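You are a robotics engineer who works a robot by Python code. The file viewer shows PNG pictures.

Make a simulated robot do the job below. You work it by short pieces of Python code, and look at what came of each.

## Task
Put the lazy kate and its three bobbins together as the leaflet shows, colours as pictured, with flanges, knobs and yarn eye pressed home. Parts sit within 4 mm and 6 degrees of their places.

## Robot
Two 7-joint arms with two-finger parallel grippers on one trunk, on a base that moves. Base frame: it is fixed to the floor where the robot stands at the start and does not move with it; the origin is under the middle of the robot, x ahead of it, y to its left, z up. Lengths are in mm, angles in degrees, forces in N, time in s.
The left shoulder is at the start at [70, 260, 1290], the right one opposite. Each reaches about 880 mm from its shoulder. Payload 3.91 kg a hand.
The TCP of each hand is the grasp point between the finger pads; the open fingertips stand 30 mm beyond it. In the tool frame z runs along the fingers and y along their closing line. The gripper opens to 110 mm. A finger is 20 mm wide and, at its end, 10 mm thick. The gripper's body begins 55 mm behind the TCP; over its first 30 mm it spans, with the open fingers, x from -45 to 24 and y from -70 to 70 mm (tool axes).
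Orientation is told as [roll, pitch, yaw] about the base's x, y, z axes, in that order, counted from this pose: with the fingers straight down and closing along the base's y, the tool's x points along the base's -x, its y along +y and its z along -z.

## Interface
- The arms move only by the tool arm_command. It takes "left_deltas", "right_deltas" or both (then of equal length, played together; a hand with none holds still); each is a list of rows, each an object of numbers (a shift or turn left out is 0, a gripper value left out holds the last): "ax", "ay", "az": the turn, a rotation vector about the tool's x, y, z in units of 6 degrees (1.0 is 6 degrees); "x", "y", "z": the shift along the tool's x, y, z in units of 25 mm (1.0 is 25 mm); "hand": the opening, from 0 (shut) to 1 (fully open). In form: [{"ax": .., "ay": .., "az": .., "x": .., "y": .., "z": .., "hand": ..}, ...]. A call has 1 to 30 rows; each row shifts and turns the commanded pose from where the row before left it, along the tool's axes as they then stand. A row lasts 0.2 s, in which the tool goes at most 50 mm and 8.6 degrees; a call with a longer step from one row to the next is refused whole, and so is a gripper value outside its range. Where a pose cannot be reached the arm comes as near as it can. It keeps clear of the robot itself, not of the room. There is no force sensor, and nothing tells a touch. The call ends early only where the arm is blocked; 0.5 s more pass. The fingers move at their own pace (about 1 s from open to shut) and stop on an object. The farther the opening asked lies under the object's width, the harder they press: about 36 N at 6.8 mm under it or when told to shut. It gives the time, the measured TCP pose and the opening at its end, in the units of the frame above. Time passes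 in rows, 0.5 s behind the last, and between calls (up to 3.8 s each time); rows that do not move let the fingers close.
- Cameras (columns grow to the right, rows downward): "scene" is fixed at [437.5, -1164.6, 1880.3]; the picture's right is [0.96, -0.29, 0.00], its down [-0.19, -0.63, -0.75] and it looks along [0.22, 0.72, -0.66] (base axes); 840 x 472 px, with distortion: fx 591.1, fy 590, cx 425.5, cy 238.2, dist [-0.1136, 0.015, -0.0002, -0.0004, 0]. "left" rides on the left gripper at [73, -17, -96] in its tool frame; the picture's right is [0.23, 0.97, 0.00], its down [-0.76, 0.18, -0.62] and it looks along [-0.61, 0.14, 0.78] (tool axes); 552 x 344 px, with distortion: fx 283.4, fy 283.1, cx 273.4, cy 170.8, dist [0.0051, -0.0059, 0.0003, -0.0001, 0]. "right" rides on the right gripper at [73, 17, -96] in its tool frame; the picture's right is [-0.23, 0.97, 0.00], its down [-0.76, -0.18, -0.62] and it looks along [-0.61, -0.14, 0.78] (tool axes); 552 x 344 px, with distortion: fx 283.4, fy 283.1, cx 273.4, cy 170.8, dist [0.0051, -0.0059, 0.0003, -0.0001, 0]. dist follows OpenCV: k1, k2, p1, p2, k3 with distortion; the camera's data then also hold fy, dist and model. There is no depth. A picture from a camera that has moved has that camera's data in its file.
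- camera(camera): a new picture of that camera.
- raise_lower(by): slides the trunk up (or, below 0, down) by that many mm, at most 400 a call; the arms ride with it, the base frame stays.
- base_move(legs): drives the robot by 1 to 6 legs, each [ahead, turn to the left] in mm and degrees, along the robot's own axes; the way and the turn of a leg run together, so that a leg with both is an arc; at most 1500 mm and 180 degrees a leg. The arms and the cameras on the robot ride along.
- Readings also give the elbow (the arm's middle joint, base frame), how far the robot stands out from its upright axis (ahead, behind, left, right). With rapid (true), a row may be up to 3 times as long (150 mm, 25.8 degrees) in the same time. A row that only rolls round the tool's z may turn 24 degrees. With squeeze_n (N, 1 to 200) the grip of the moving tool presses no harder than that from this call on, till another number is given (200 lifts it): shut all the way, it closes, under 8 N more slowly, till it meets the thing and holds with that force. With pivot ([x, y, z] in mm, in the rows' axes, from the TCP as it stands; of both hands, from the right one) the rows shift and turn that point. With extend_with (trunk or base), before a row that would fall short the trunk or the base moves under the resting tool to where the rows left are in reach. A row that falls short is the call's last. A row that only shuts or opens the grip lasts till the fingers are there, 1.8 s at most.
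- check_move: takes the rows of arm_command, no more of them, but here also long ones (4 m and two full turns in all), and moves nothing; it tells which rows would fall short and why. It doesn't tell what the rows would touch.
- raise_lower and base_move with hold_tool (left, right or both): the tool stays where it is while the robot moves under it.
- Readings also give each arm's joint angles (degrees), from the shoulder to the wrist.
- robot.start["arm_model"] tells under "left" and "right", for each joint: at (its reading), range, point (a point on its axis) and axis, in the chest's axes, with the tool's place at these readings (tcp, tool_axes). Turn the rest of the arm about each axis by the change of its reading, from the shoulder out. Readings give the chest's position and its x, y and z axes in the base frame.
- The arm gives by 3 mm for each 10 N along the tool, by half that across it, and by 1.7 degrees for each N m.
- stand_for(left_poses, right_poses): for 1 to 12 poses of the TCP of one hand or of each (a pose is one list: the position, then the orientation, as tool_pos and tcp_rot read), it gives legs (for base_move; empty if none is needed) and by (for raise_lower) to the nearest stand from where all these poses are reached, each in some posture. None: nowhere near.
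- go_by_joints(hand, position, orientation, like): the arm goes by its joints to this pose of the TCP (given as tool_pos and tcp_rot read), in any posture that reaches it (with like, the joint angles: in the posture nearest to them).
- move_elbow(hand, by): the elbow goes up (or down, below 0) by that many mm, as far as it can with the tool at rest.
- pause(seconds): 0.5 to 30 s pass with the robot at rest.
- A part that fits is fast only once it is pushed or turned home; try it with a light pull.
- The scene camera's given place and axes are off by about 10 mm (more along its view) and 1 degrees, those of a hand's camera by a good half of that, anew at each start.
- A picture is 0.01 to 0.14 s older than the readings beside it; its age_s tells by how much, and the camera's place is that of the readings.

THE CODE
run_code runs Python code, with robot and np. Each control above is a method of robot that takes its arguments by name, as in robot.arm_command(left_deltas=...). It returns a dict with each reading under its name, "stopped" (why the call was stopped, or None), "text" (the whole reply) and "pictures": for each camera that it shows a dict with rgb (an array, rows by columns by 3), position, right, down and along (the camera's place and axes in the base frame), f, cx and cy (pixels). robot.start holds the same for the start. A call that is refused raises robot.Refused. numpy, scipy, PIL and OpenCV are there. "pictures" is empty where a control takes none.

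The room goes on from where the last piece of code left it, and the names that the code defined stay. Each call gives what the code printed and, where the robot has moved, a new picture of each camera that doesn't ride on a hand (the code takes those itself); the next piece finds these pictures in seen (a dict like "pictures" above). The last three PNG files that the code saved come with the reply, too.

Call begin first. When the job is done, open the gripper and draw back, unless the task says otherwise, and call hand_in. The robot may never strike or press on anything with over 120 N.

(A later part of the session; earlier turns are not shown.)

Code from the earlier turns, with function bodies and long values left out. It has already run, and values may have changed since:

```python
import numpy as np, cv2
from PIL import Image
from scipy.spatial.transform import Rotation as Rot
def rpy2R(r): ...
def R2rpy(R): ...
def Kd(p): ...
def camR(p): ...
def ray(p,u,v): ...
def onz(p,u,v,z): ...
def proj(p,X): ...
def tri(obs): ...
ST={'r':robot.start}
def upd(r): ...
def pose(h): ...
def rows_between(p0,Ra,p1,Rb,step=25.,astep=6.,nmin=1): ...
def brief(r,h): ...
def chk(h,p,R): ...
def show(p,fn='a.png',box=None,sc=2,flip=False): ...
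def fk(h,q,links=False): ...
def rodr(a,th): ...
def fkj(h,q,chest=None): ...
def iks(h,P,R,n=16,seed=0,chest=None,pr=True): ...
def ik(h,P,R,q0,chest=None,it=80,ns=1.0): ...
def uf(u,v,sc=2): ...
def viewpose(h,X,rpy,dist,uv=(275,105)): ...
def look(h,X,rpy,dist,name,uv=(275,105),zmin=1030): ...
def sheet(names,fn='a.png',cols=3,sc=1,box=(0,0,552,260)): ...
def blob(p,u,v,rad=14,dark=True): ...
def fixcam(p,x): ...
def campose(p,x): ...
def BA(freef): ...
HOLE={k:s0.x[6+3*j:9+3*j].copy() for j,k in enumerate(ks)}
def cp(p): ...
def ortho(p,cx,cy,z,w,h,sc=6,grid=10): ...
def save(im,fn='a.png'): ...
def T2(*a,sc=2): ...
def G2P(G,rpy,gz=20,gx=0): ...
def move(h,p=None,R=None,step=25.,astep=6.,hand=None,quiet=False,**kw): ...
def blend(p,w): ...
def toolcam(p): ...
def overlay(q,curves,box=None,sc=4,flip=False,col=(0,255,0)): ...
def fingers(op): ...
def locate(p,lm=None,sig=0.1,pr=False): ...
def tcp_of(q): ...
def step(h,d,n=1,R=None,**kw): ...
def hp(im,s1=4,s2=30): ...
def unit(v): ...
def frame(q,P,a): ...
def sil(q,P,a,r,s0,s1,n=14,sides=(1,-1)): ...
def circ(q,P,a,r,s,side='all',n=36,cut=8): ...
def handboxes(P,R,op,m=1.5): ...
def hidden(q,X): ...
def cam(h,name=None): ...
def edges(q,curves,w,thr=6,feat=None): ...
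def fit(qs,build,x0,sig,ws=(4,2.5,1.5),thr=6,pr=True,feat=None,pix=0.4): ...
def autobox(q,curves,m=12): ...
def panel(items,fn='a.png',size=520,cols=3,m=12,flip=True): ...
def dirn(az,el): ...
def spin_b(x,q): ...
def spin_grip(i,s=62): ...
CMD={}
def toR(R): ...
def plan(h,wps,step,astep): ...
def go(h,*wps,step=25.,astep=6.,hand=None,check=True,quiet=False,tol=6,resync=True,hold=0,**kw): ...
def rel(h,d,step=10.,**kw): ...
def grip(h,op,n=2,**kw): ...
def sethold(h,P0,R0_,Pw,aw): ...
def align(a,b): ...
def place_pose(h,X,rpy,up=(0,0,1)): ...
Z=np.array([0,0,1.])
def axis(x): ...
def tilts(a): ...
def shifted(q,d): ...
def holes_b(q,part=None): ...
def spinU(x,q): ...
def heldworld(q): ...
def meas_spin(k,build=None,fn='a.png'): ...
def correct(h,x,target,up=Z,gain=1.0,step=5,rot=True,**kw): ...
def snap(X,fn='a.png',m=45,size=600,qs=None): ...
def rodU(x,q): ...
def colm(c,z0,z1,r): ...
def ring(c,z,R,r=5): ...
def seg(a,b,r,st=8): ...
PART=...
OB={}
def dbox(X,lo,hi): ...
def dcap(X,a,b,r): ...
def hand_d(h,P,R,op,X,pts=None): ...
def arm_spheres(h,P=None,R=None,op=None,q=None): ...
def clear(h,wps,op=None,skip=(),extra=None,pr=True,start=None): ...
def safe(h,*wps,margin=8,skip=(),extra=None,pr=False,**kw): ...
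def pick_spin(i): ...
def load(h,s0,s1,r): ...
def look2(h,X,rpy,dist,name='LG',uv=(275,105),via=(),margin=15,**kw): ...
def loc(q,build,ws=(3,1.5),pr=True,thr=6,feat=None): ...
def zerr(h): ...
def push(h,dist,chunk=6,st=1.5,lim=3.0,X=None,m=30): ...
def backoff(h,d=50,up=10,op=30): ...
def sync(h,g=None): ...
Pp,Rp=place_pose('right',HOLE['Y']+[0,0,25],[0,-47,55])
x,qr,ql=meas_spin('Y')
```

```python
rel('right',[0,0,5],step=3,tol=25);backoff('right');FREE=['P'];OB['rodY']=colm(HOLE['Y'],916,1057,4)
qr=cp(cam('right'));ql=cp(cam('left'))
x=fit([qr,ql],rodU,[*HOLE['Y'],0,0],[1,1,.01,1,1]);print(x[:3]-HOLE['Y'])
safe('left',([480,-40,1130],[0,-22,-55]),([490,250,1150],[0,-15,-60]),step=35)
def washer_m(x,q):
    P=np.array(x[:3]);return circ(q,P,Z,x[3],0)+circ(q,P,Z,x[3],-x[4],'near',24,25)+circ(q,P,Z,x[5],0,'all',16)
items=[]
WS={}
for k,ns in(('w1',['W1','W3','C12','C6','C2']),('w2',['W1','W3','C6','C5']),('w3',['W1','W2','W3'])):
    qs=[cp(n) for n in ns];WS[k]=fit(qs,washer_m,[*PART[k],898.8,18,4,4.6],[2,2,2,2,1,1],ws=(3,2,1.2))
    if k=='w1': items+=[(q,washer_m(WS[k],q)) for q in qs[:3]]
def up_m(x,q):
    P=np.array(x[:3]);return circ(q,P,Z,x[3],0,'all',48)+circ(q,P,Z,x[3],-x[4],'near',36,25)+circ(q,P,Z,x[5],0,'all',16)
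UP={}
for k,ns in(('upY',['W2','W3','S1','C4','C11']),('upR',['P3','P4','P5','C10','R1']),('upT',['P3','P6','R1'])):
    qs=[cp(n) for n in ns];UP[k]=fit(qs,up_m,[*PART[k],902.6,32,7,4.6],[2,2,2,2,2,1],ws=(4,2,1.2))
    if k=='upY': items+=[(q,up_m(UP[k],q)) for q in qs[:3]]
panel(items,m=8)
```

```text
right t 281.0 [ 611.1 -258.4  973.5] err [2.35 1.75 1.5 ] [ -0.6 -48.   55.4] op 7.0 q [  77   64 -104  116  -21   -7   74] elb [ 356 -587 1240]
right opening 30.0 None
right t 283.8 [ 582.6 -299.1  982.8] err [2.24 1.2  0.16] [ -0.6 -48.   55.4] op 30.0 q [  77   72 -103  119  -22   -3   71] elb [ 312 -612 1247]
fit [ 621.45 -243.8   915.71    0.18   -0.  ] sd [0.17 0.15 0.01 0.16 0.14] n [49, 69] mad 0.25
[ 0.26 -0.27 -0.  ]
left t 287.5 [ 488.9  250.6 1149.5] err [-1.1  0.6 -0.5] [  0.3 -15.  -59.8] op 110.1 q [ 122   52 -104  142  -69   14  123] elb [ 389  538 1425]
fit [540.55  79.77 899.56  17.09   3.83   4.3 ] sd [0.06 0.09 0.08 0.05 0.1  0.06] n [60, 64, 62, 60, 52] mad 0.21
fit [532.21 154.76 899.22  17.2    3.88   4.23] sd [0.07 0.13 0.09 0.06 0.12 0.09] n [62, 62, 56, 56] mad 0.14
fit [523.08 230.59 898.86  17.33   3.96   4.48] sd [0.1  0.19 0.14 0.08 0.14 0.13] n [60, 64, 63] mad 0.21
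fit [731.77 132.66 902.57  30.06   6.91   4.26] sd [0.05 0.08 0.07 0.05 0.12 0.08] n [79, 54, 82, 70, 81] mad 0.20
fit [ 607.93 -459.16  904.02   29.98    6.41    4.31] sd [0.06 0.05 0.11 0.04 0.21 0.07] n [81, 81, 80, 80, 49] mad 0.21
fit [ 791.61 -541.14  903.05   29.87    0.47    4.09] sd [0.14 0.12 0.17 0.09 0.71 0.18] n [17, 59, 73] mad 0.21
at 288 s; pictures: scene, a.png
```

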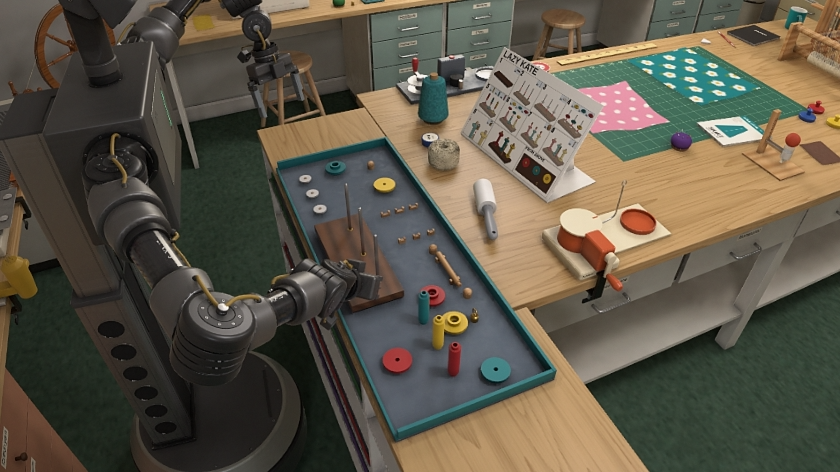

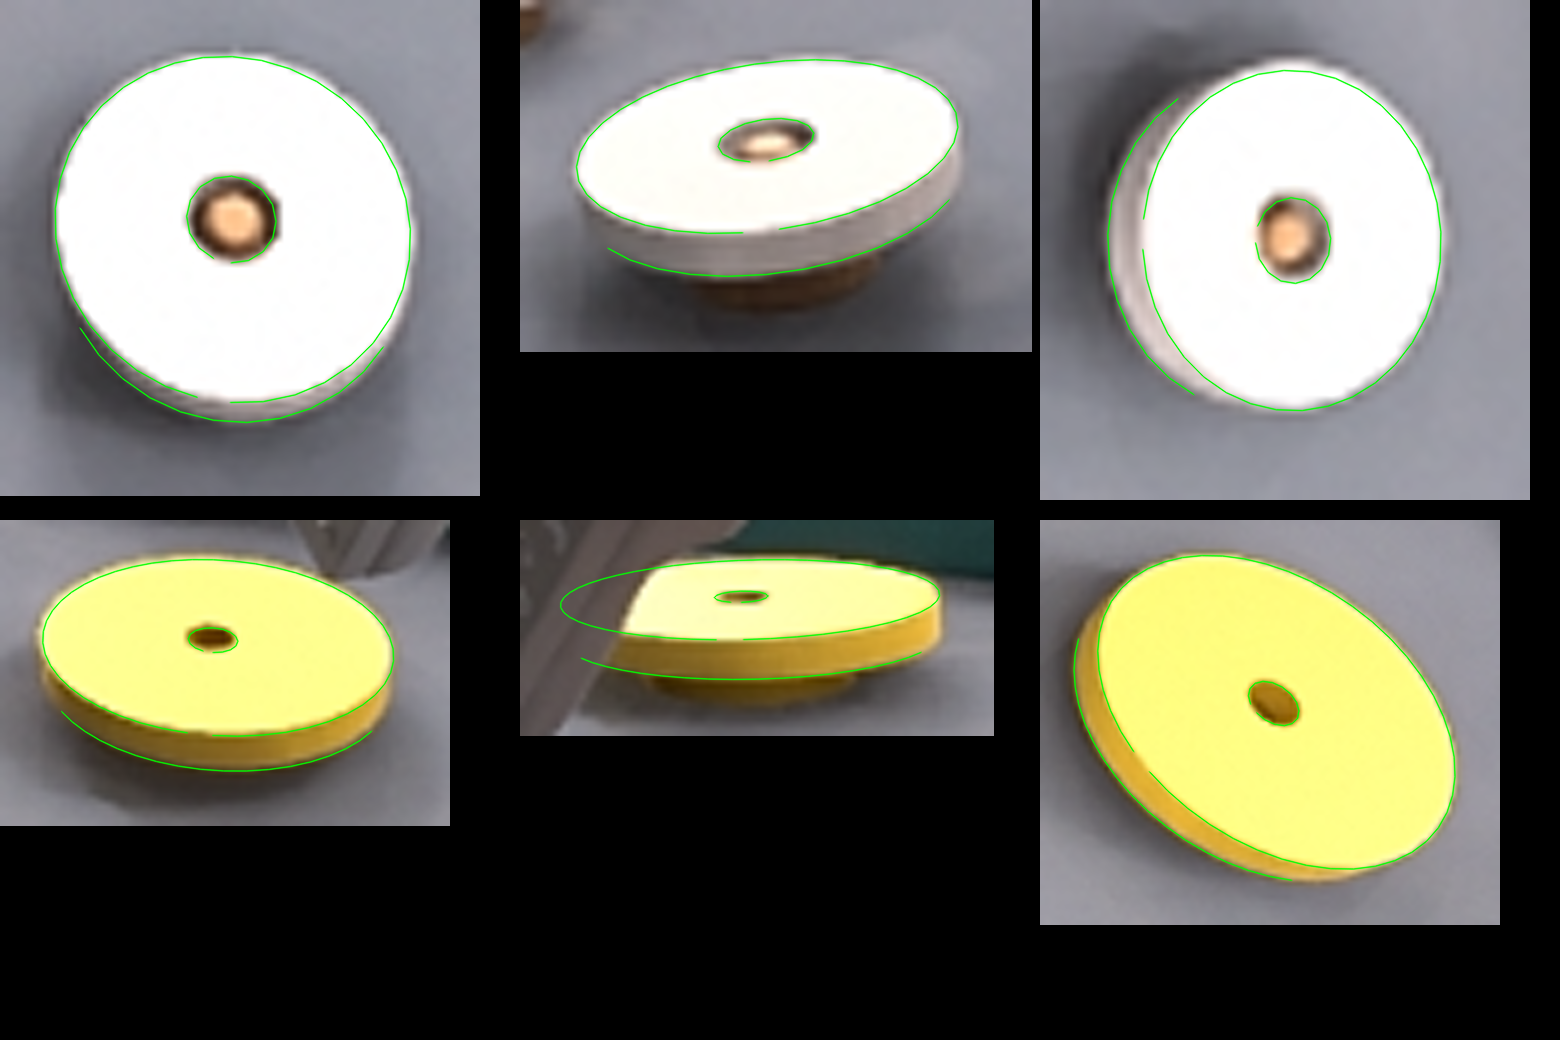

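```python
def low_m(x,q):
    P=np.array(x[:3]);return circ(q,P,Z,30,0,'all',48)+circ(q,P,Z,30,-7,'near',36,25)+circ(q,P,Z,x[4],x[3],'all',24)+circ(q,P,Z,x[5],x[3],'all',20)
LO={};items=[]
for k,ns in(('lowR',['P1','P2','P4','P5','R2','C7']),('lowY',['P2','P3','P4','P5','C9']),('lowT',['W1','W2','W3','C11'])):
    qs=[cp(n) for n in ns];LO[k]=fit(qs,low_m,[*PART[k],902.6,9,14,8.3],[2,2,2,2,2,1],ws=(4,2,1.2))
    if k!='lowY': items+=[(q,low_m(LO[k],q)) for q in qs[:3]]
panel(items,m=8)
def core_m(x,q):
    P=np.array(x[:3]);return circ(q,P,Z,x[3],0,'all',20)+circ(q,P,Z,x[4],0,'all',16)+circ(q,P,Z,x[5],-x[6],'near',24,-20)+sil(q,P,Z,x[5],-80,-12,14)+circ(q,P,Z,x[5],-x[7],'near',24,15)
CO={};items=[]
for k,ns in(('coreT',['P1','P3','P4','P5','P6']),('coreY',['P3','P4','P5','P6','R1']),('coreR',['P3','P6','R1'])):
    qs=[cp(n) for n in ns];CO[k]=fit(qs,core_m,[*PART[k],981.3,7.5,4.4,12,8,86],[2,2,2,1,1,1,2,3],ws=(3,2,1.2))
    items+=[(q,core_m(CO[k],q)) for q in (qs[0],qs[-1])]
panel(items,'b.png',m=12)
```

```text
fit [ 730.35 -306.67  902.77    9.36   15.07    9.4 ] sd [0.05 0.04 0.09 0.15 0.06 0.08] n [96, 109, 94, 100, 92, 83] mad 0.29
fit [ 752.16 -396.81  903.3     9.47   15.05    9.31] sd [0.04 0.04 0.09 0.16 0.07 0.07] n [59, 109, 107, 108, 107] mad 0.23
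fit [616.35 256.51 902.19   9.6    9.32   9.29] sd [0.1  0.19 0.12 0.12 0.13 0.14] n [108, 109, 103, 102] mad 0.30
fit [ 692.51 -365.17  981.69    6.8     4.3    11.5     7.48   85.17] sd [0.06 0.05 0.1  0.1  0.08 0.05 0.28 0.28] n [40, 77, 72, 65, 76] mad 0.30
fit [ 701.42 -440.11  982.23    7.49    4.37   12.06    8.46   84.05] sd [0.05 0.05 0.13 0.08 0.08 0.05 0.3  0.37] n [84, 82, 86, 76, 80] mad 0.33
fit [ 709.21 -515.06  982.19    4.27    4.27   11.69    8.28   84.84] sd [0.06 0.05 0.09 0.07 0.08 0.05 0.25 0.33] n [84, 88, 88] mad 0.18
at 288 s; pictures: a.png, b.png
```

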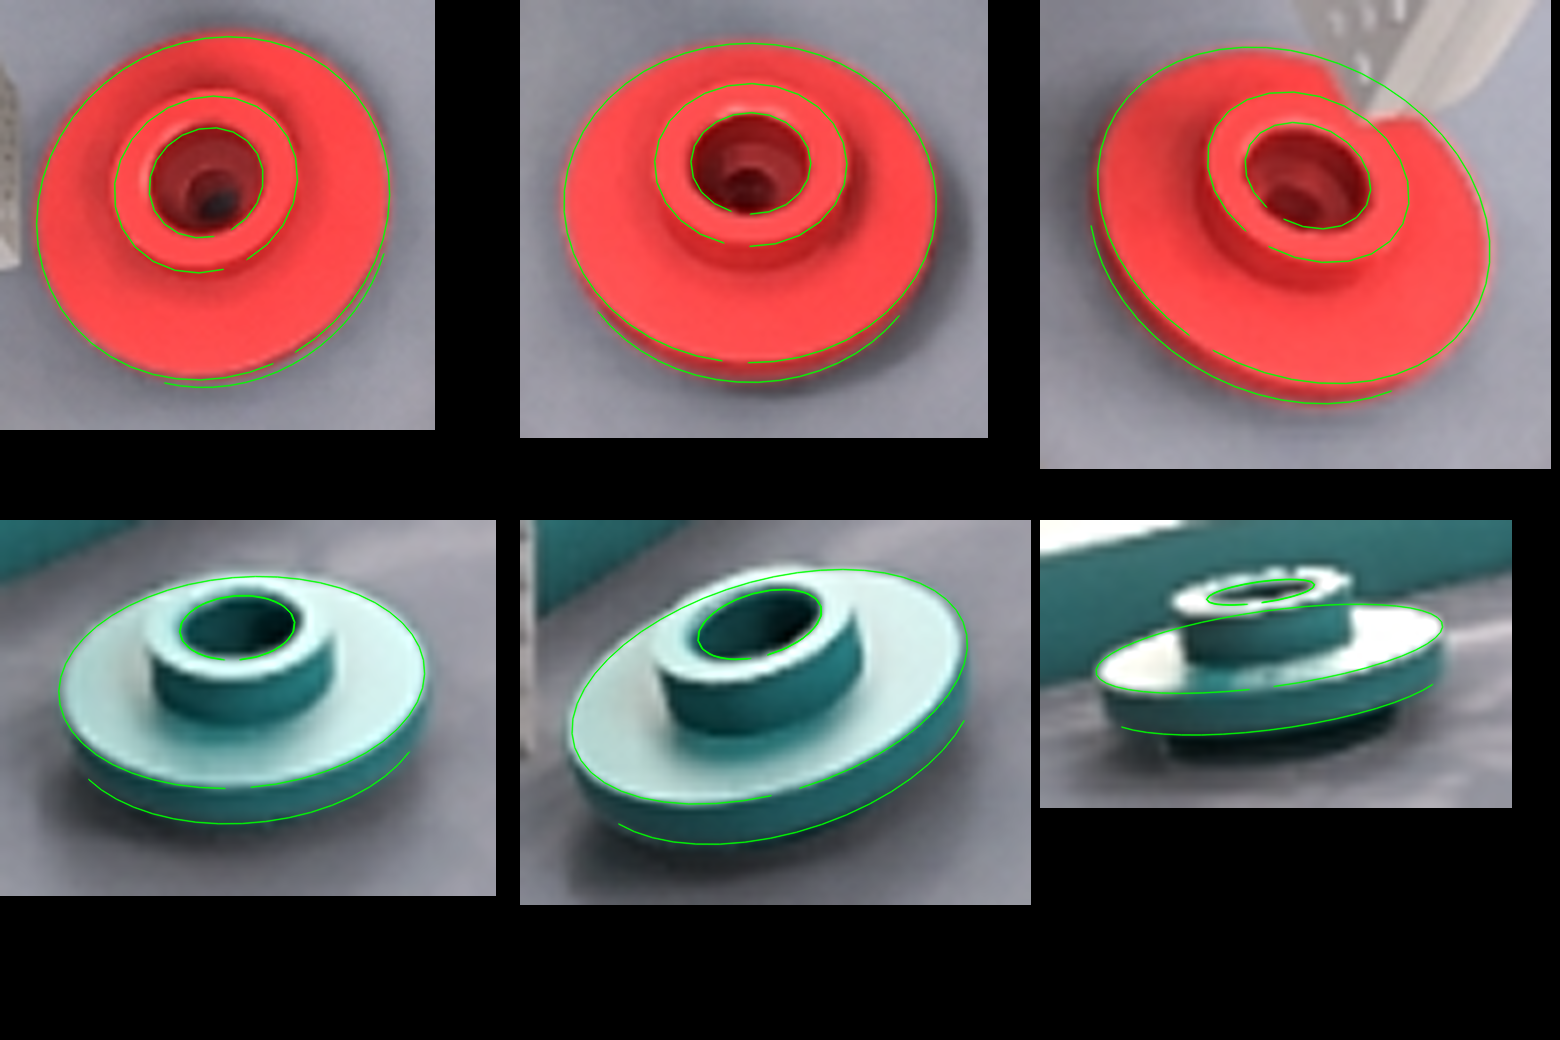

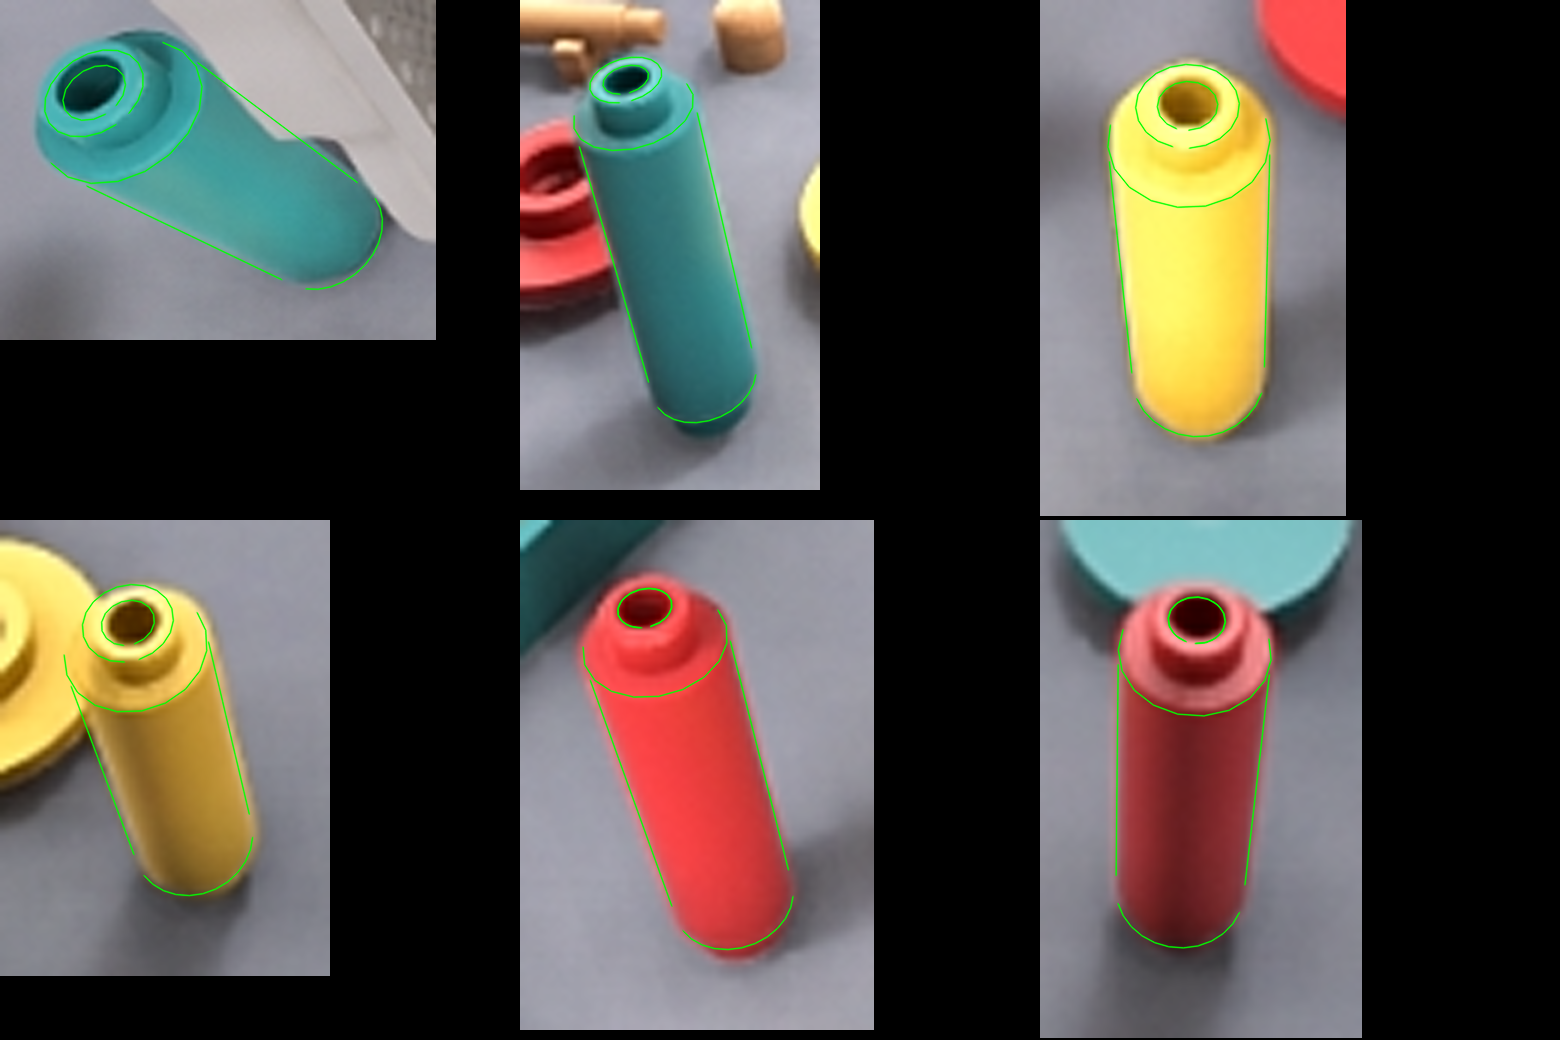

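```python
keys=[('w1',[540.6,79.8,897],25),('w3',[523,230.6,897],35),('lowT',[616,256,899],40),('upY',[732,133,899],45),('Rlo',[598,-44,925],15),('Rhi',[598,-44,1075],15),('Thi',[610,-144,1075],15),('Tlo',[610,-144,925],15),('Yhi',[621,-244,1075],20),('Ylo',[621,-244,925],20)]
for cz,hd in((1380,0),(1380,15),(1330,15)):
    print('==',cz,hd)
    for nm,G,yw in keys:
        o=[0,-38,yw];q,e,m=ik('right',G2P(G,o,24),o,[20,15,-45,105,0,-70,40],chest=[100,0,cz,hd],it=60)
        print(nm,q.round(0),'e %.1f m %.0f'%(e,m),fkj('right',q,[100,0,cz,hd])[3][3].round(0))
```

```text
== 1380 0
w1 [ 26.   7. -80. 100.  20. -76.  39.] e 0.0 m 30 [ 343. -273. 1043.]
w3 [ 32. -12. -82.  78.  -2. -69.  55.] e 0.0 m 11 [ 367. -152. 1074.]
lowT [ 44. -18. -78.  56. -21. -51.  66.] e 0.0 m 5 [ 420. -113. 1135.]
upY [ 47.  -7. -60.  52. -32. -38.  50.] e 0.0 m 16 [ 455. -189. 1139.]
Rlo [ 20.  16. -58. 109.   7. -79.  40.] e 0.0 m 35 [ 313. -340. 1038.]
Rhi [  22.    5.  -42.  125.    2. -105.   28.] e 0.0 m 10 [ 336. -270. 1039.]
Thi [  14.    4.  -23.  130.   12. -105.   -1.] e 0.0 m 10 [ 290. -273. 1020.]
Tlo [  6.  13. -22. 113. -29. -74.  42.] e 0.0 m 31 [ 236. -337. 1014.]
Yhi [  15.   -0.   -3.  129.   33. -110.  -45.] e 0.0 m 5 [ 295. -257. 1022.]
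Ylo [ 11.  30. -16. 111. -57. -55.  67.] e 0.0 m 27 [ 260. -441. 1059.]
== 1380 15
w1 [ 35.  19. -95. 109.  36. -83.  50.] e 0.0 m 32 [ 462. -273. 1079.]
w3 [ 29.  -0. -80.  90.  19. -76.  44.] e 0.0 m 23 [ 410. -153. 1053.]
lowT [ 34.  -3. -62.  76.  -9. -64.  50.] e 0.0 m 20 [ 435. -128. 1075.]
upY [ 31.   6. -34.  75. -31. -54.  38.] e 0.0 m 29 [ 448. -196. 1068.]
Rlo [ 23.  35. -69. 120.  16. -82.  57.] e 0.0 m 24 [ 419. -382. 1084.]
Rhi [  16.   17.  -34.  138.    3. -110.   35.] e 0.0 m 5 [ 383. -292. 1035.]
Thi [   6.   21.  -19.  143.   24. -107.    4.] e 0.0 m 1 [ 334. -338. 1029.]
Tlo [ -8.  17.  -4. 124. -31. -73.  45.] e 0.0 m 20 [ 241. -344. 1017.]
Yhi [   4.   31.  -12.  141.   69. -112.  -42.] e 0.0 m 3 [ 337. -402. 1056.]
Ylo [-11.  38.   3. 121. -52. -52.  71.] e 0.0 m 23 [ 269. -465. 1082.]
== 1330 15
w1 [ 36.  21. -86. 118.  16. -91.  62.] e 0.0 m 24 [ 470. -279. 1036.]
w3 [ 32.  -0. -78.  97.  18. -84.  43.] e 0.0 m 23 [ 425. -149. 1012.]
lowT [ 33.  -4. -56.  83. -13. -72.  48.] e 0.0 m 19 [ 431. -124. 1024.]
upY [ 32.   4. -27.  81. -42. -62.  43.] e 0.0 m 27 [ 452. -185. 1022.]
Rlo [ 17.  30. -52. 127.   6. -90.  52.] e 0.0 m 17 [ 390. -367. 1011.]
Rhi [  14.  -11.   -6.  141.  -25. -115.   23.] e 25.6 m 0 [ 330. -130.  977.]
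Thi [  43.   49.  -72.  144.   59. -112.   20.] e 26.4 m 0 [ 490. -440. 1140.]
Tlo [ -7.   5.  -8. 131.  24. -85. -15.] e 0.0 m 13 [ 226. -267.  952.]
Yhi [  16.   49.  -31.  144.   79. -115.  -29.] e 18.0 m 0 [ 401. -475. 1089.]
Ylo [ -1.  56. -14. 129. -54. -51.  97.] e 0.0 m 15 [ 340. -527. 1114.]
at 288 s; pictures: none, as the robot has not moved
```

```python
safe('right',([530,-330,1020],[0,-40,45]),step=25)
r=upd(robot.raise_lower(by=110));print(r['chest position'],r['right_tool_pos']);sync('right',1);sync('left',1)
safe('right',([500,-250,1080],[0,-38,35]),step=25)
for i in range(2):
    r=upd(robot.move_elbow(hand='right',by=-150));print(r['right_joint angles'],r['right_elbow'],r['right_tool_pos'],r['stopped'])
```

```text
right t 288.6 [ 530.  -328.9 1021.2] err [0.  1.1 1.2] [  0.1 -40.   45. ] op 30.0 q [  87   80 -104  133  -37  -13   87] elb [ 262 -627 1282]
[100.7, 0.1, 1401.3] [530.2, -330.1, 1132.1]
right t 292.4 [ 502.  -247.8 1079.1] err [ 2.   2.2 -0.9] [ -0.2 -38.   35.2] op 30.0 q [  77   64 -108  141  -32  -44  103] elb [ 354 -589 1348]
[28.2, 54.0, -34.6, 142.8, -78.1, -39.8, 112.2] [303.1, -554.5, 1202.1] [501.9, -247.9, 1079.4] None
[25.5, 51.2, -29.1, 143.0, -83.0, -39.2, 112.6] [301.6, -547.4, 1187.2] [501.8, -247.6, 1079.3] None
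at 295 s; pictures: scene
```

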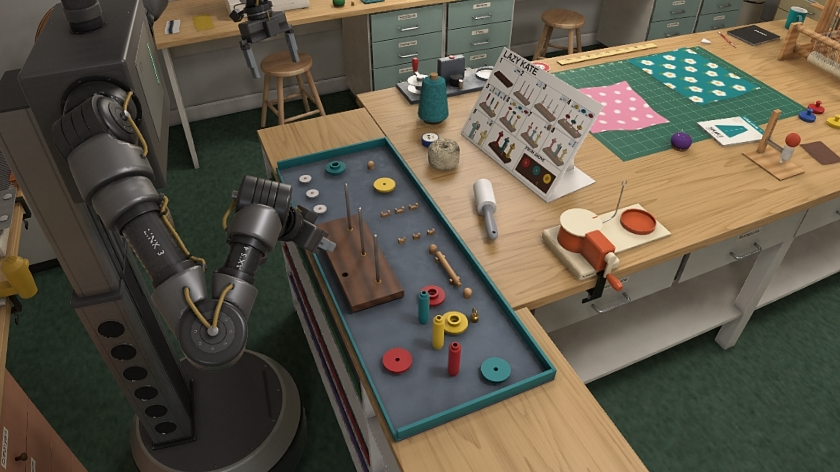

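```python
safe('right',([505,-130,1000],[0,-38,35]),([505,50,970],[0,-38,25]),step=25,pr=True,hand=48)
r=upd(robot.move_elbow(hand='right',by=-100));print(r['right_joint angles'],r['right_elbow'],r['right_tool_pos'],r['stopped'])
show(cam('right'),flip=True)
```

```text
clr finger:55(kate) body:74(rodT) cam:157(rim) wrist:128(rodT) arm:162(rodY)
  clr finger:30(kate) body:56(rodR) cam:124(rim) wrist:114(rodR) arm:115(rodR)
right t 298.3 [506.9  49.5 968.8] err [ 1.9 -0.5 -1.2] [ -0.4 -38.4  25.1] op 48.1 q [ 36   8 -74 108 -60 -82 115] elb [ 402 -283 1101]
[29.8, 8.8, -88.7, 109.0, 44.8, -83.1, 22.6] [360.6, -291.4, 1069.4] [507.2, 49.1, 968.9] None
at 301 s; pictures: scene, a.png
```

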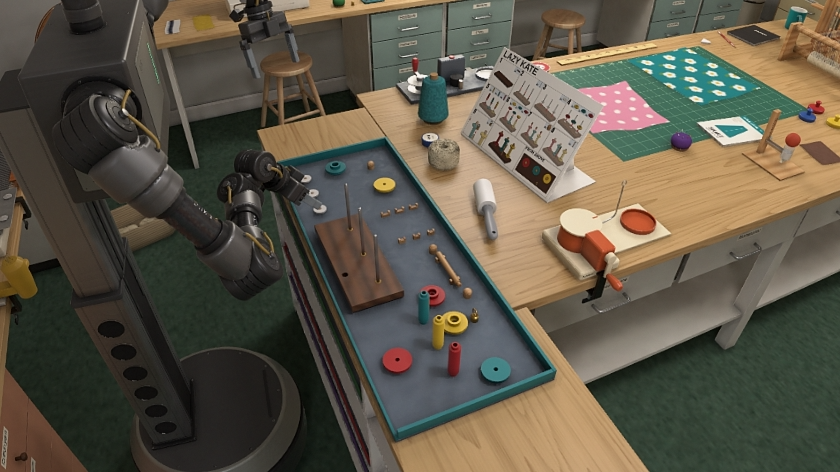

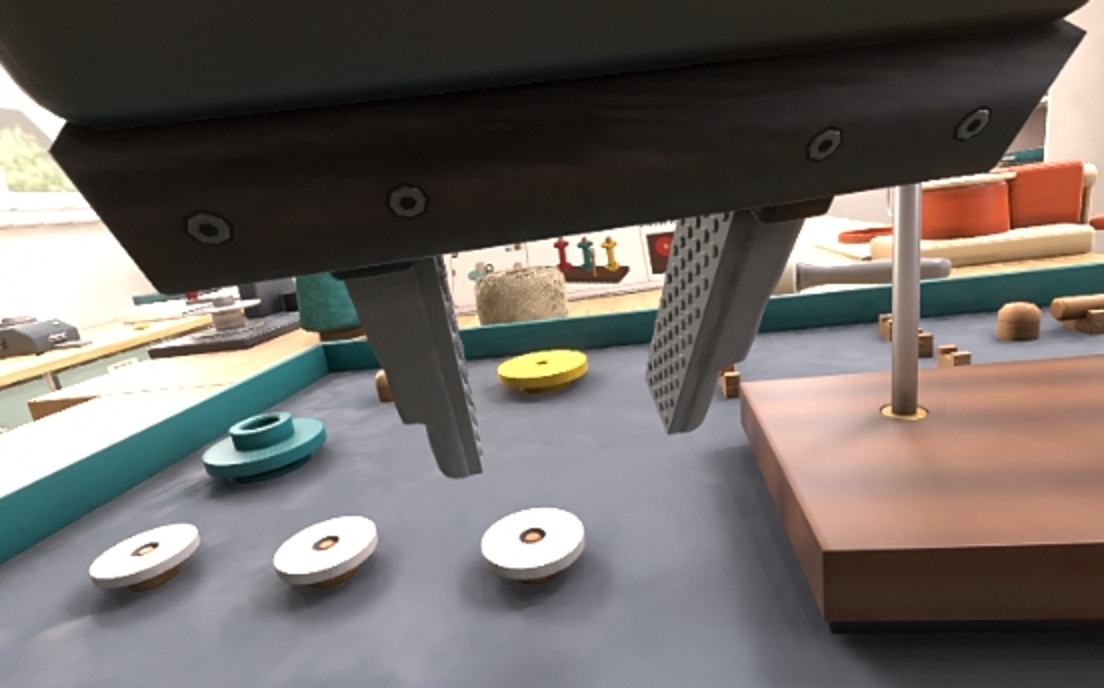

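```python
oF=[0,-38,15]
for k in 'RTY':
    G=HOLE[k]*[1,1,0]+[0,0,1072]-dirn(15,0)*35
    via=[([510,0,1080],oF)] if k=='R' else []
    safe('right',*via,(G2P(G,oF,24),oF),step=25,hold=2);cam('right','tip'+k)
sheet(['tipR','tipT','tipY'],cols=1,sc=2,box=(0,0,552,230))
Image.open('a.png').rotate(180).save('a.png')
```

```text
right t 303.5 [ 549.5  -55.1 1090.4] err [-0.32  2.09 -0.51] [  0.1 -38.   14.8] op 48.1 q [  52   20  -96  129   57 -104   31] elb [ 460 -361 1176]
right t 305.2 [ 562.7 -155.5 1089.5] err [ 1.23  1.32 -1.41] [  0.1 -38.   14.8] op 48.1 q [  43   33  -85  135   71 -100    5] elb [ 401 -438 1157]
Traceback (most recent call last):
  File "code60", line 6, in <module>
    safe('right',*via,(G2P(G,oF,24),oF),step=25,hold=2);cam('right','tip'+k)
    ~~~~^^^^^^^^^^^^^^^^^^^^^^^^^^^^^^^^^^^^^^^^^^^^^^^
  File "code43", line 67, in safe
    return go(h,*wps,**kw)
  File "code33", line 20, in go
    if 'every row' not in t: raise RuntimeError(t)
                             ^^^^^^^^^^^^^^^^^^^^^
RuntimeError: right hand would fall short: row 3, 4 (row 3: the arm would meet the robot's body; short by 9.0 mm and 0.0 degrees; another posture of the arm reaches the last pose; with extend_with the robot looks for a place from which the rows are in reach)
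at 305 s; pictures: scene
```

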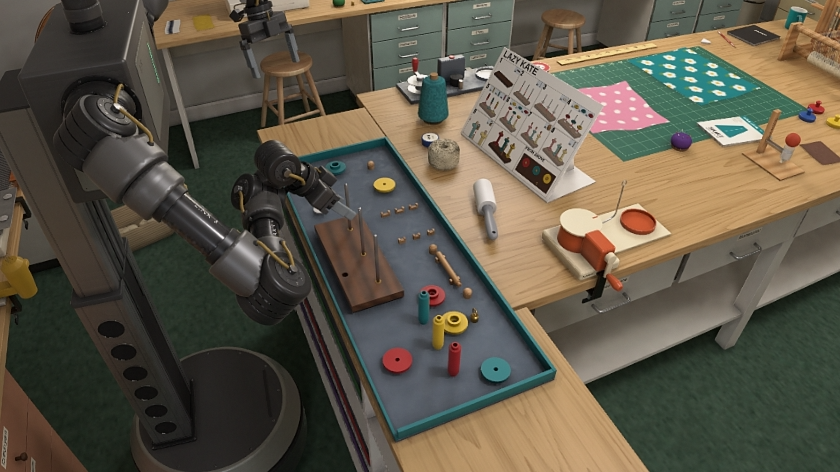

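```python
def tryp(h,*wps):
    for f in (1,1.6,2.5,4):
        rows,_,_=plan(h,wps,30*f,7*f)
        if len(rows)<=30: break
    return robot.check_move(**{h+'_deltas':rows})['text'][:170]
for yw in (15,25,35,45,55):
    o=[0,-38,yw];G=HOLE['Y']*[1,1,0]+[0,0,1072]
    print(yw,tryp('right',(G2P(G,o,24),o),(G2P(G-[0,0,150],o,24),o)))
sheet(['tipR','tipT'],cols=1,sc=2.5,box=(0,0,552,230))
Image.open('a.png').rotate(180).save('a.png')
```

```text
15 right hand would fall short: row 3, 4, 8, 9 (row 3: the arm would meet the robot's body; short by 26.0 mm and 0.0 degrees; another posture of the arm reaches the last pos
25 right hand would fall short: row 2, 3, 4, 8, 9 (row 2: the arm would meet the robot's body; short by 18.0 mm and 2.0 degrees; another posture of the arm reaches the last 
35 right hand would fall short: row 2, 3, 4, 8, 9 (row 2: the arm would meet the robot's body; short by 26.0 mm and 5.0 degrees; another posture of the arm reaches the last 
45 right hand would fall short: row 2, 3, 4, 5, 9, 10 (row 2: the arm would meet the robot's body; short by 22.0 mm and 6.0 degrees; another posture of the arm reaches the l
55 right hand would fall short: row 2, 3, 4, 5, 6, 10, 11 (row 2: the arm would meet the robot's body; short by 18.0 mm and 7.0 degrees; another posture of the arm reaches t
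at 305 s; pictures: scene, a.png
```

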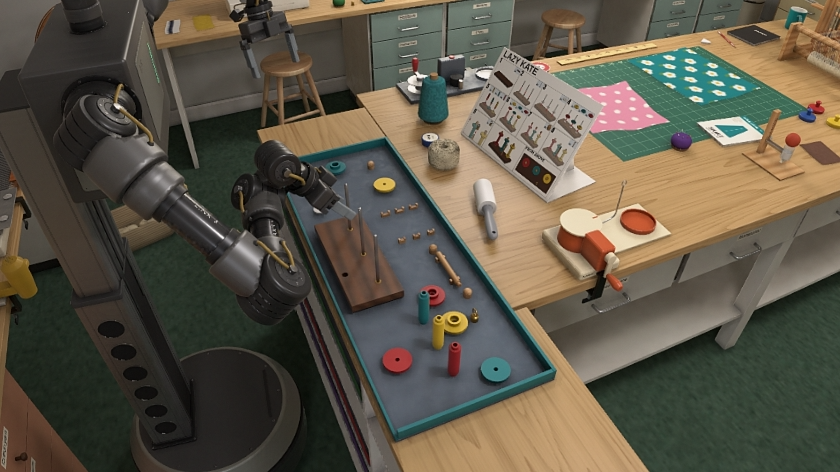

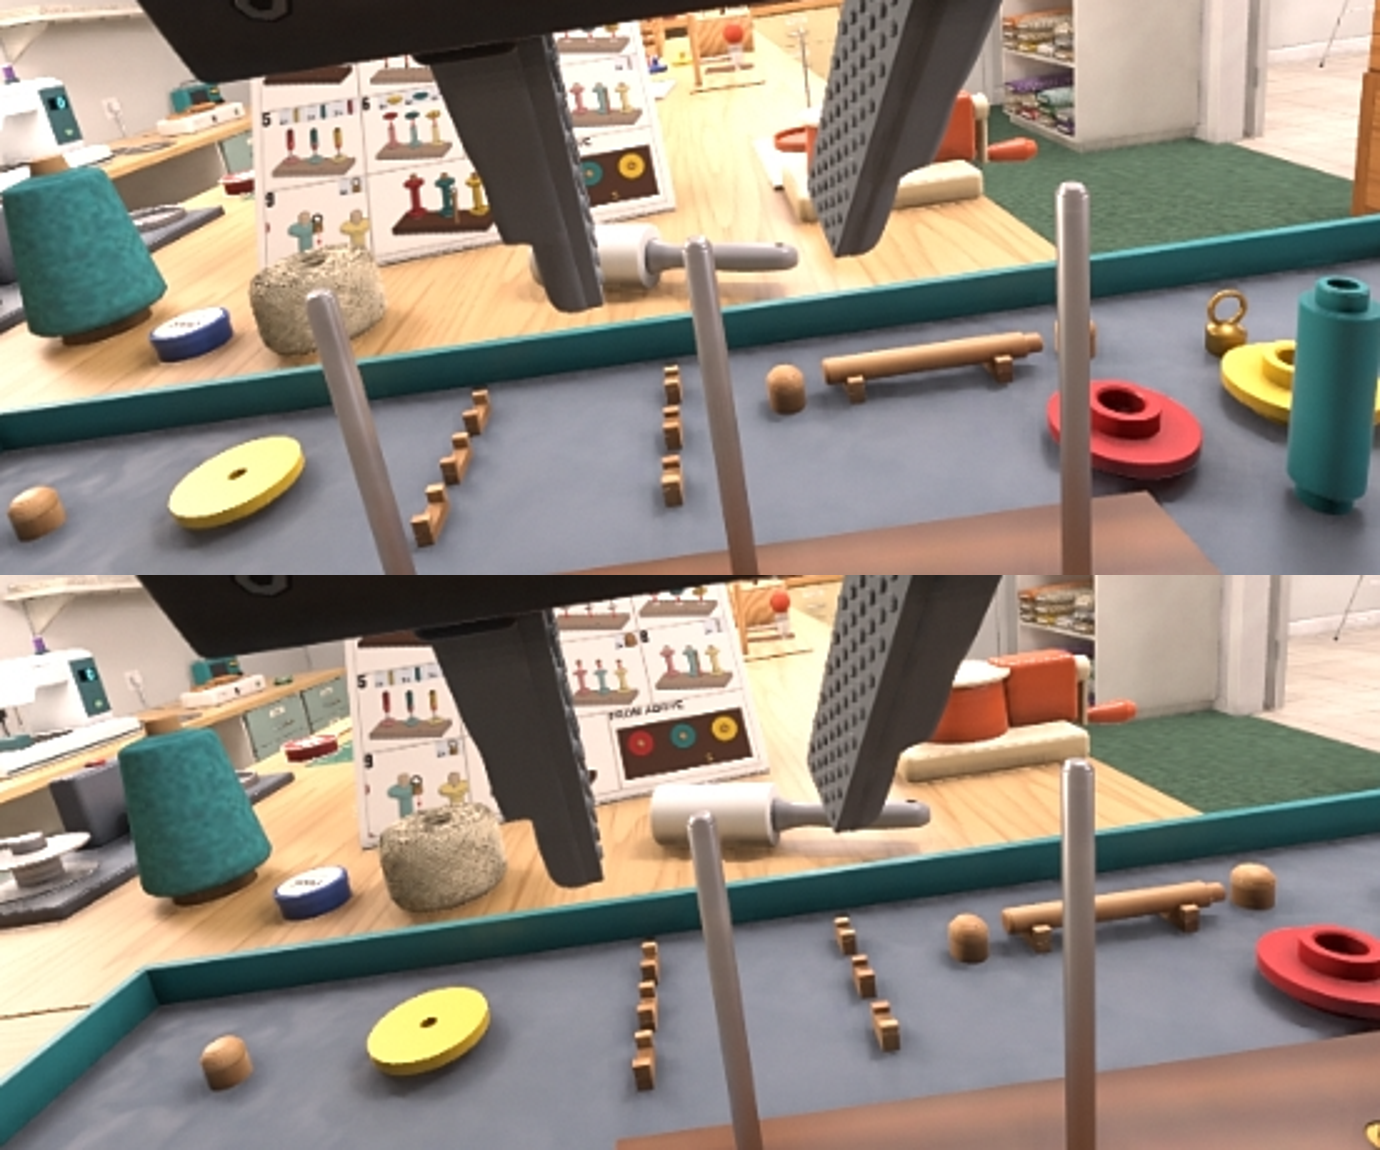

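```python
r=upd(robot.move_elbow(hand='right',by=-100));print(r['right_joint angles'],r['right_elbow'],r['right_tool_pos'],r['stopped'])
for yw in (10,20,30,40):
    o=[0,-38,yw];G=HOLE['Y']*[1,1,0]+[0,0,1072]
    print(yw,tryp('right',(G2P(G,o,24),o),(G2P(G-[0,0,150],o,24),o)))
def rod_b(x,q,s0=-60,tip=True):
    a=axis(x);P=np.array(x[:3]);C=sil(q,P,a,3.85,s0,-3,20)
    if tip: C+=circ(q,P,a,2.9,0,'far',12,20)
    return C
ROD={}
for k,ns in(('R',['tipR','tipT']),('T',['tipR','tipT'])):
    qs=[cp(n) for n in ns];ROD[k]=fit(qs,lambda x,q:rod_b(x,q,-100),[*HOLE[k][:2],1056,0,0],[1.5,1.5,3,.3,.3]);print(ROD[k][:3]-HOLE[k])
panel([(q,rod_b(ROD['T'],q,-15)) for q in qs],size=500)
```

```text
[16.9, 20.8, -44.0, 134.5, 34.9, -100.9, 2.0] [297.8, -370.4, 1062.6] [560.8, -156.7, 1089.8] None
10 right hand would fall short: row 3, 4, 8, 9 (row 3: the arm would meet the robot's body; short by 9.0 mm and 0.0 degrees; another posture of the arm reaches the last pose
20 right hand would fall short: row 2, 3, 4, 8, 9 (row 2: the arm would meet the robot's body; short by 25.0 mm and 1.0 degrees; another posture of the arm reaches the last 
30 right hand would fall short: row 1, 2, 3, 4, 8, 9 (row 1: the arm would meet the robot's body; short by 9.0 mm and 1.0 degrees; another posture of the arm reaches the las
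40 right hand would fall short: row 1, 2, 3, 4, 8, 9 (row 1: the arm would meet the robot's body; short by 13.0 mm and 3.0 degrees; another posture of the arm reaches the la
fit [ 597.5   -43.9  1054.56    0.01   -0.14] sd [0.24 0.13 0.16 0.21 0.11] n [44, 40] mad 0.16
[ -0.39   0.41 138.77]
fit [ 609.34 -144.05 1053.86   -0.21   -0.23] sd [0.28 0.1  0.17 0.26 0.09] n [45, 44] mad 0.12
[ -0.2   -0.12 138.11]
at 307 s; pictures: scene, a.png
```

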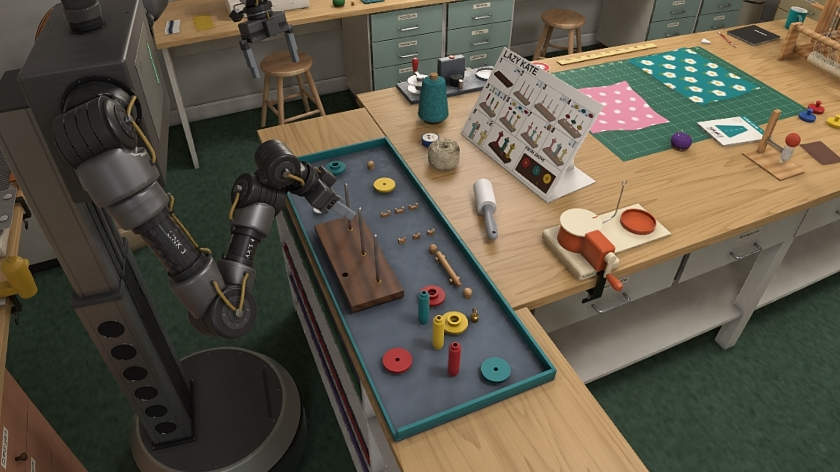

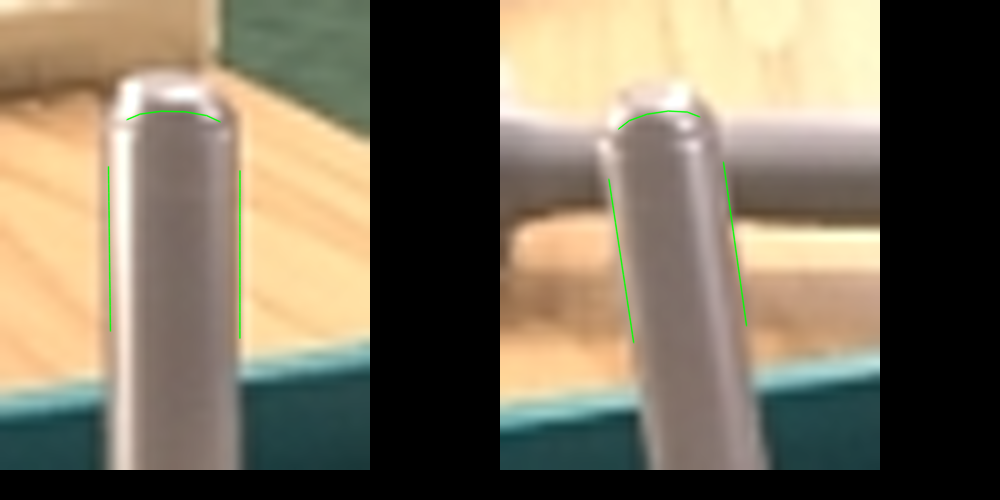

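```python
keys=[('w1',[540.6,79.8,897],25),('w3',[523,230.6,897],35),('lowT',[616,256,899],40),('Rhi',[598,-44,1075],15),('Thi',[610,-144,1075],15),('Yhi',[621,-244,1075],20),('Ylo',[621,-244,925],20)]
for ch in ([100,0,1430,0],[50,0,1430,0],[50,0,1370,0],[20,0,1400,0]):
    print('==',ch)
    for nm,G,yw in keys:
        o=[0,-38,yw];q,e,m=ik('right',G2P(G,o,24),o,[20,15,-45,105,0,-70,40],chest=ch,it=60,ns=0.2)
        print(nm,q.round(0),'e %.1f m %.0f'%(e,m))
```

```text
== [100, 0, 1430, 0]
w1 [ 23.   6. -80.  91.  20. -67.  38.] e 0.0 m 29
w3 [ 27. -13. -83.  69.   8. -60.  45.] e 0.0 m 10
lowT [ 40. -21. -77.  44. -12. -43.  55.] e 0.0 m 2
Rhi [ 18.   7. -42. 121.  -5. -96.  35.] e 0.0 m 19
Thi [  5.  -6.  -9. 126.  -9. -94.   2.] e 0.0 m 17
Yhi [  10.  -10.    6.  125.   31. -101.  -56.] e 0.0 m 13
Ylo [  4.  23. -11. 103. -43. -53.  44.] e 0.0 m 41
== [50, 0, 1430, 0]
w1 [ 24.   3. -69.  85.   9. -63.  39.] e 0.0 m 26
w3 [ 32. -15. -78.  61.  -1. -55.  49.] e 0.0 m 8
lowT [ 44. -23. -70.  25. -12. -32.  48.] e 77.6 m 0
Rhi [ 19.   1. -31. 112. -14. -92.  32.] e 0.0 m 23
Thi [ 12. -11.  -1. 117. -22. -92.   6.] e 0.0 m 12
Yhi [ 18. -15.  15. 116.  18. -98. -53.] e 0.0 m 8
Ylo [ 11.  20. -10.  94. -43. -53.  40.] e 0.0 m 41
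== [50, 0, 1370, 0]
w1 [ 25.   4. -66.  95.   7. -73.  38.] e 0.0 m 27
w3 [ 32. -14. -72.  72.  -3. -66.  46.] e 0.0 m 9
lowT [ 47. -22. -70.  43. -21. -45.  58.] e 0.0 m 1
Rhi [  23.   -4.  -28.  117.  -10. -103.   24.] e 0.0 m 12
Thi [  18.   -8.   -8.  122.   -4. -103.   -3.] e 0.0 m 12
Yhi [  22.  -10.   10.  121.   15. -108.  -43.] e 0.0 m 7
Ylo [ 15.  16.   0. 101. -67. -61.  54.] e 0.0 m 17
== [20, 0, 1400, 0]
w1 [ 25.   2. -63.  85.   3. -66.  39.] e 0.0 m 25
w3 [ 35. -15. -73.  61.  -7. -57.  50.] e 0.0 m 8
lowT [ 48. -23. -62.  23. -14. -33.  43.] e 94.0 m 0
Rhi [ 23.  -5. -25. 110. -17. -95.  28.] e 0.0 m 18
Thi [ 18. -12.  -0. 114. -19. -96.   3.] e 0.0 m 11
Yhi [  24.  -15.   18.  113.    7. -100.  -43.] e 0.0 m 8
Ylo [ 16.  15.  -4.  92. -51. -57.  40.] e 0.0 m 33
at 307 s; pictures: none, as the robot has not moved
```

```python
r=upd(robot.raise_lower(by=30));print(r['chest position'],r['trunk travel left (down, up)']);sync('right',1);sync('left',1)
for tl in(-38,-42):
  for yw in (5,15,25):
    o=[0,tl,yw];G=HOLE['Y']*[1,1,0]+[0,0,1068]
    print(tl,yw,tryp('right',(G2P(HOLE['T']*[1,1,0]+[-30,0,1072],o,24),o),(G2P(G,o,24),o),(G2P(G-[0,0,145],o,24),o))[:110])
```

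```text
[100.7, 0.2, 1429.5] [-940.0, 0.0]
-38 5 every row is in reach
-38 15 right hand would fall short: row 7, 8, 9, 10 (row 7: the arm would meet the robot's body; short by 8.0 mm and 
-38 25 right hand would fall short: row 8, 9, 10, 11 (row 8: the arm would meet the robot's body; short by 8.0 mm and
-42 5 right hand would fall short: row 8, 9, 10, 11 (row 8: the arm would meet the robot's body; short by 24.0 mm an
-42 15 right hand would fall short: row 7, 8, 9, 10, 11 (row 7: the arm would meet the robot's body; short by 5.0 mm 
-42 25 right hand would fall short: row 8, 9, 10, 11 (row 8: the arm would meet the robot's body; short by 18.0 mm an
at 308 s; pictures: scene
```

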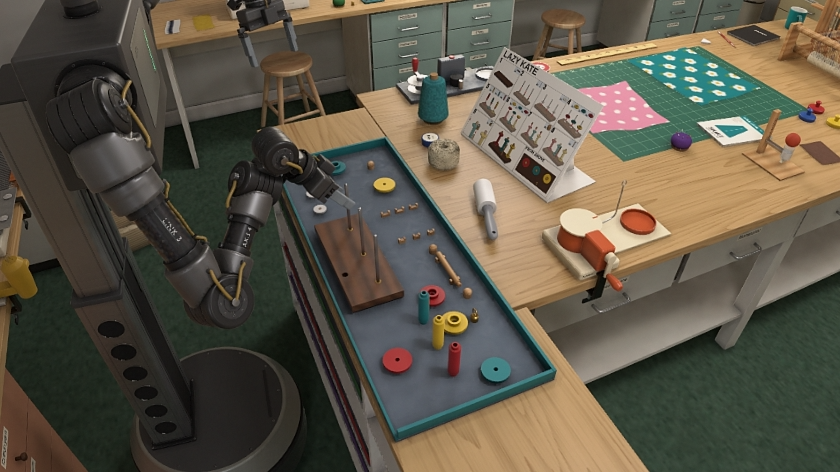

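```python
for k in 'RTY':
    for yw,d in((-130,260),(-115,260)):
        o=[0,-35,yw];P=viewpose('left',HOLE[k]*[1,1,0]+[0,0,1050],o,d);q,e,m=ik('left',P,o,ST['r']['left_joint angles']);print(k,yw,P,q.round(0),'e %.0f m %.0f'%(e,m))
oW=[0,-38,12]
G=WS['w1'][:3]-[0,0,2];Pg=G2P(G,oW,24,4)
safe('right',([520,-40,1100],oW),([510,50,1020],oW),(Pg+[0,0,25],oW),step=25,pr=True,hold=2,hand=48)
clear('right',[(Pg,oW)],skip=['w1'])
q=cp(cam('right'));wm=lambda x,q:washer_m([*x[:3],17.1,3.9,4.35],q)
x=fit([q],wm,WS['w1'][:3],[1,1,1]);print(x-WS['w1'][:3]);panel([(q,wm(x,q))],size=900,m=50)
```

```text
R -130 [ 659.74   46.52 1143.88] [  92.   10. -110.   64.  -61.   44.   21.] e 0 m 23
R -115 [ 634.13   59.43 1143.88] [  88.   22. -100.   84.  -57.   27.   43.] e 0 m 27
T -130 [ 671.4   -53.1  1143.88] [  92.   -7. -115.   46.  -58.   52.   24.] e 0 m 16
T -115 [ 645.78  -40.19 1143.88] [ 88.   7. -99.  71. -56.  27.  45.] e 0 m 28
Y -130 [ 683.04 -152.7  1143.88] [  89.  -23. -142.   27.  -14.   72.   63.] e 4 m 0
Y -115 [ 657.42 -139.79 1143.88] [  89.  -10. -105.   50.  -53.   35.   46.] e 0 m 13
  clr finger:45(rodT) body:129(rodT) cam:182(rodT) wrist:162(rodT) arm:195(rim)
  clr finger:44(rodR) body:81(rodR) cam:161(rim) wrist:143(rodR) arm:145(other)
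  clr finger:17(w1) body:64(kate) cam:88(rim) wrist:99(rim) arm:123(rodR)
right t 311.1 [529.4  74.8 943. ] err [ 0.22 -2.55 -0.93] [ -0.5 -38.1  12.2] op 48.1 q [ 38   4 -92  93  -1 -82  84] elb [ 402 -256 1128]
  clr finger:23(w2) body:43(kate) cam:71(rim) wrist:75(rim) arm:117(rim)
fit [539.83  79.73 899.25] sd [0.36 0.06 0.22] n [64] mad 0.08
[-0.71 -0.03 -0.31]
at 311 s; pictures: scene, a.png
```

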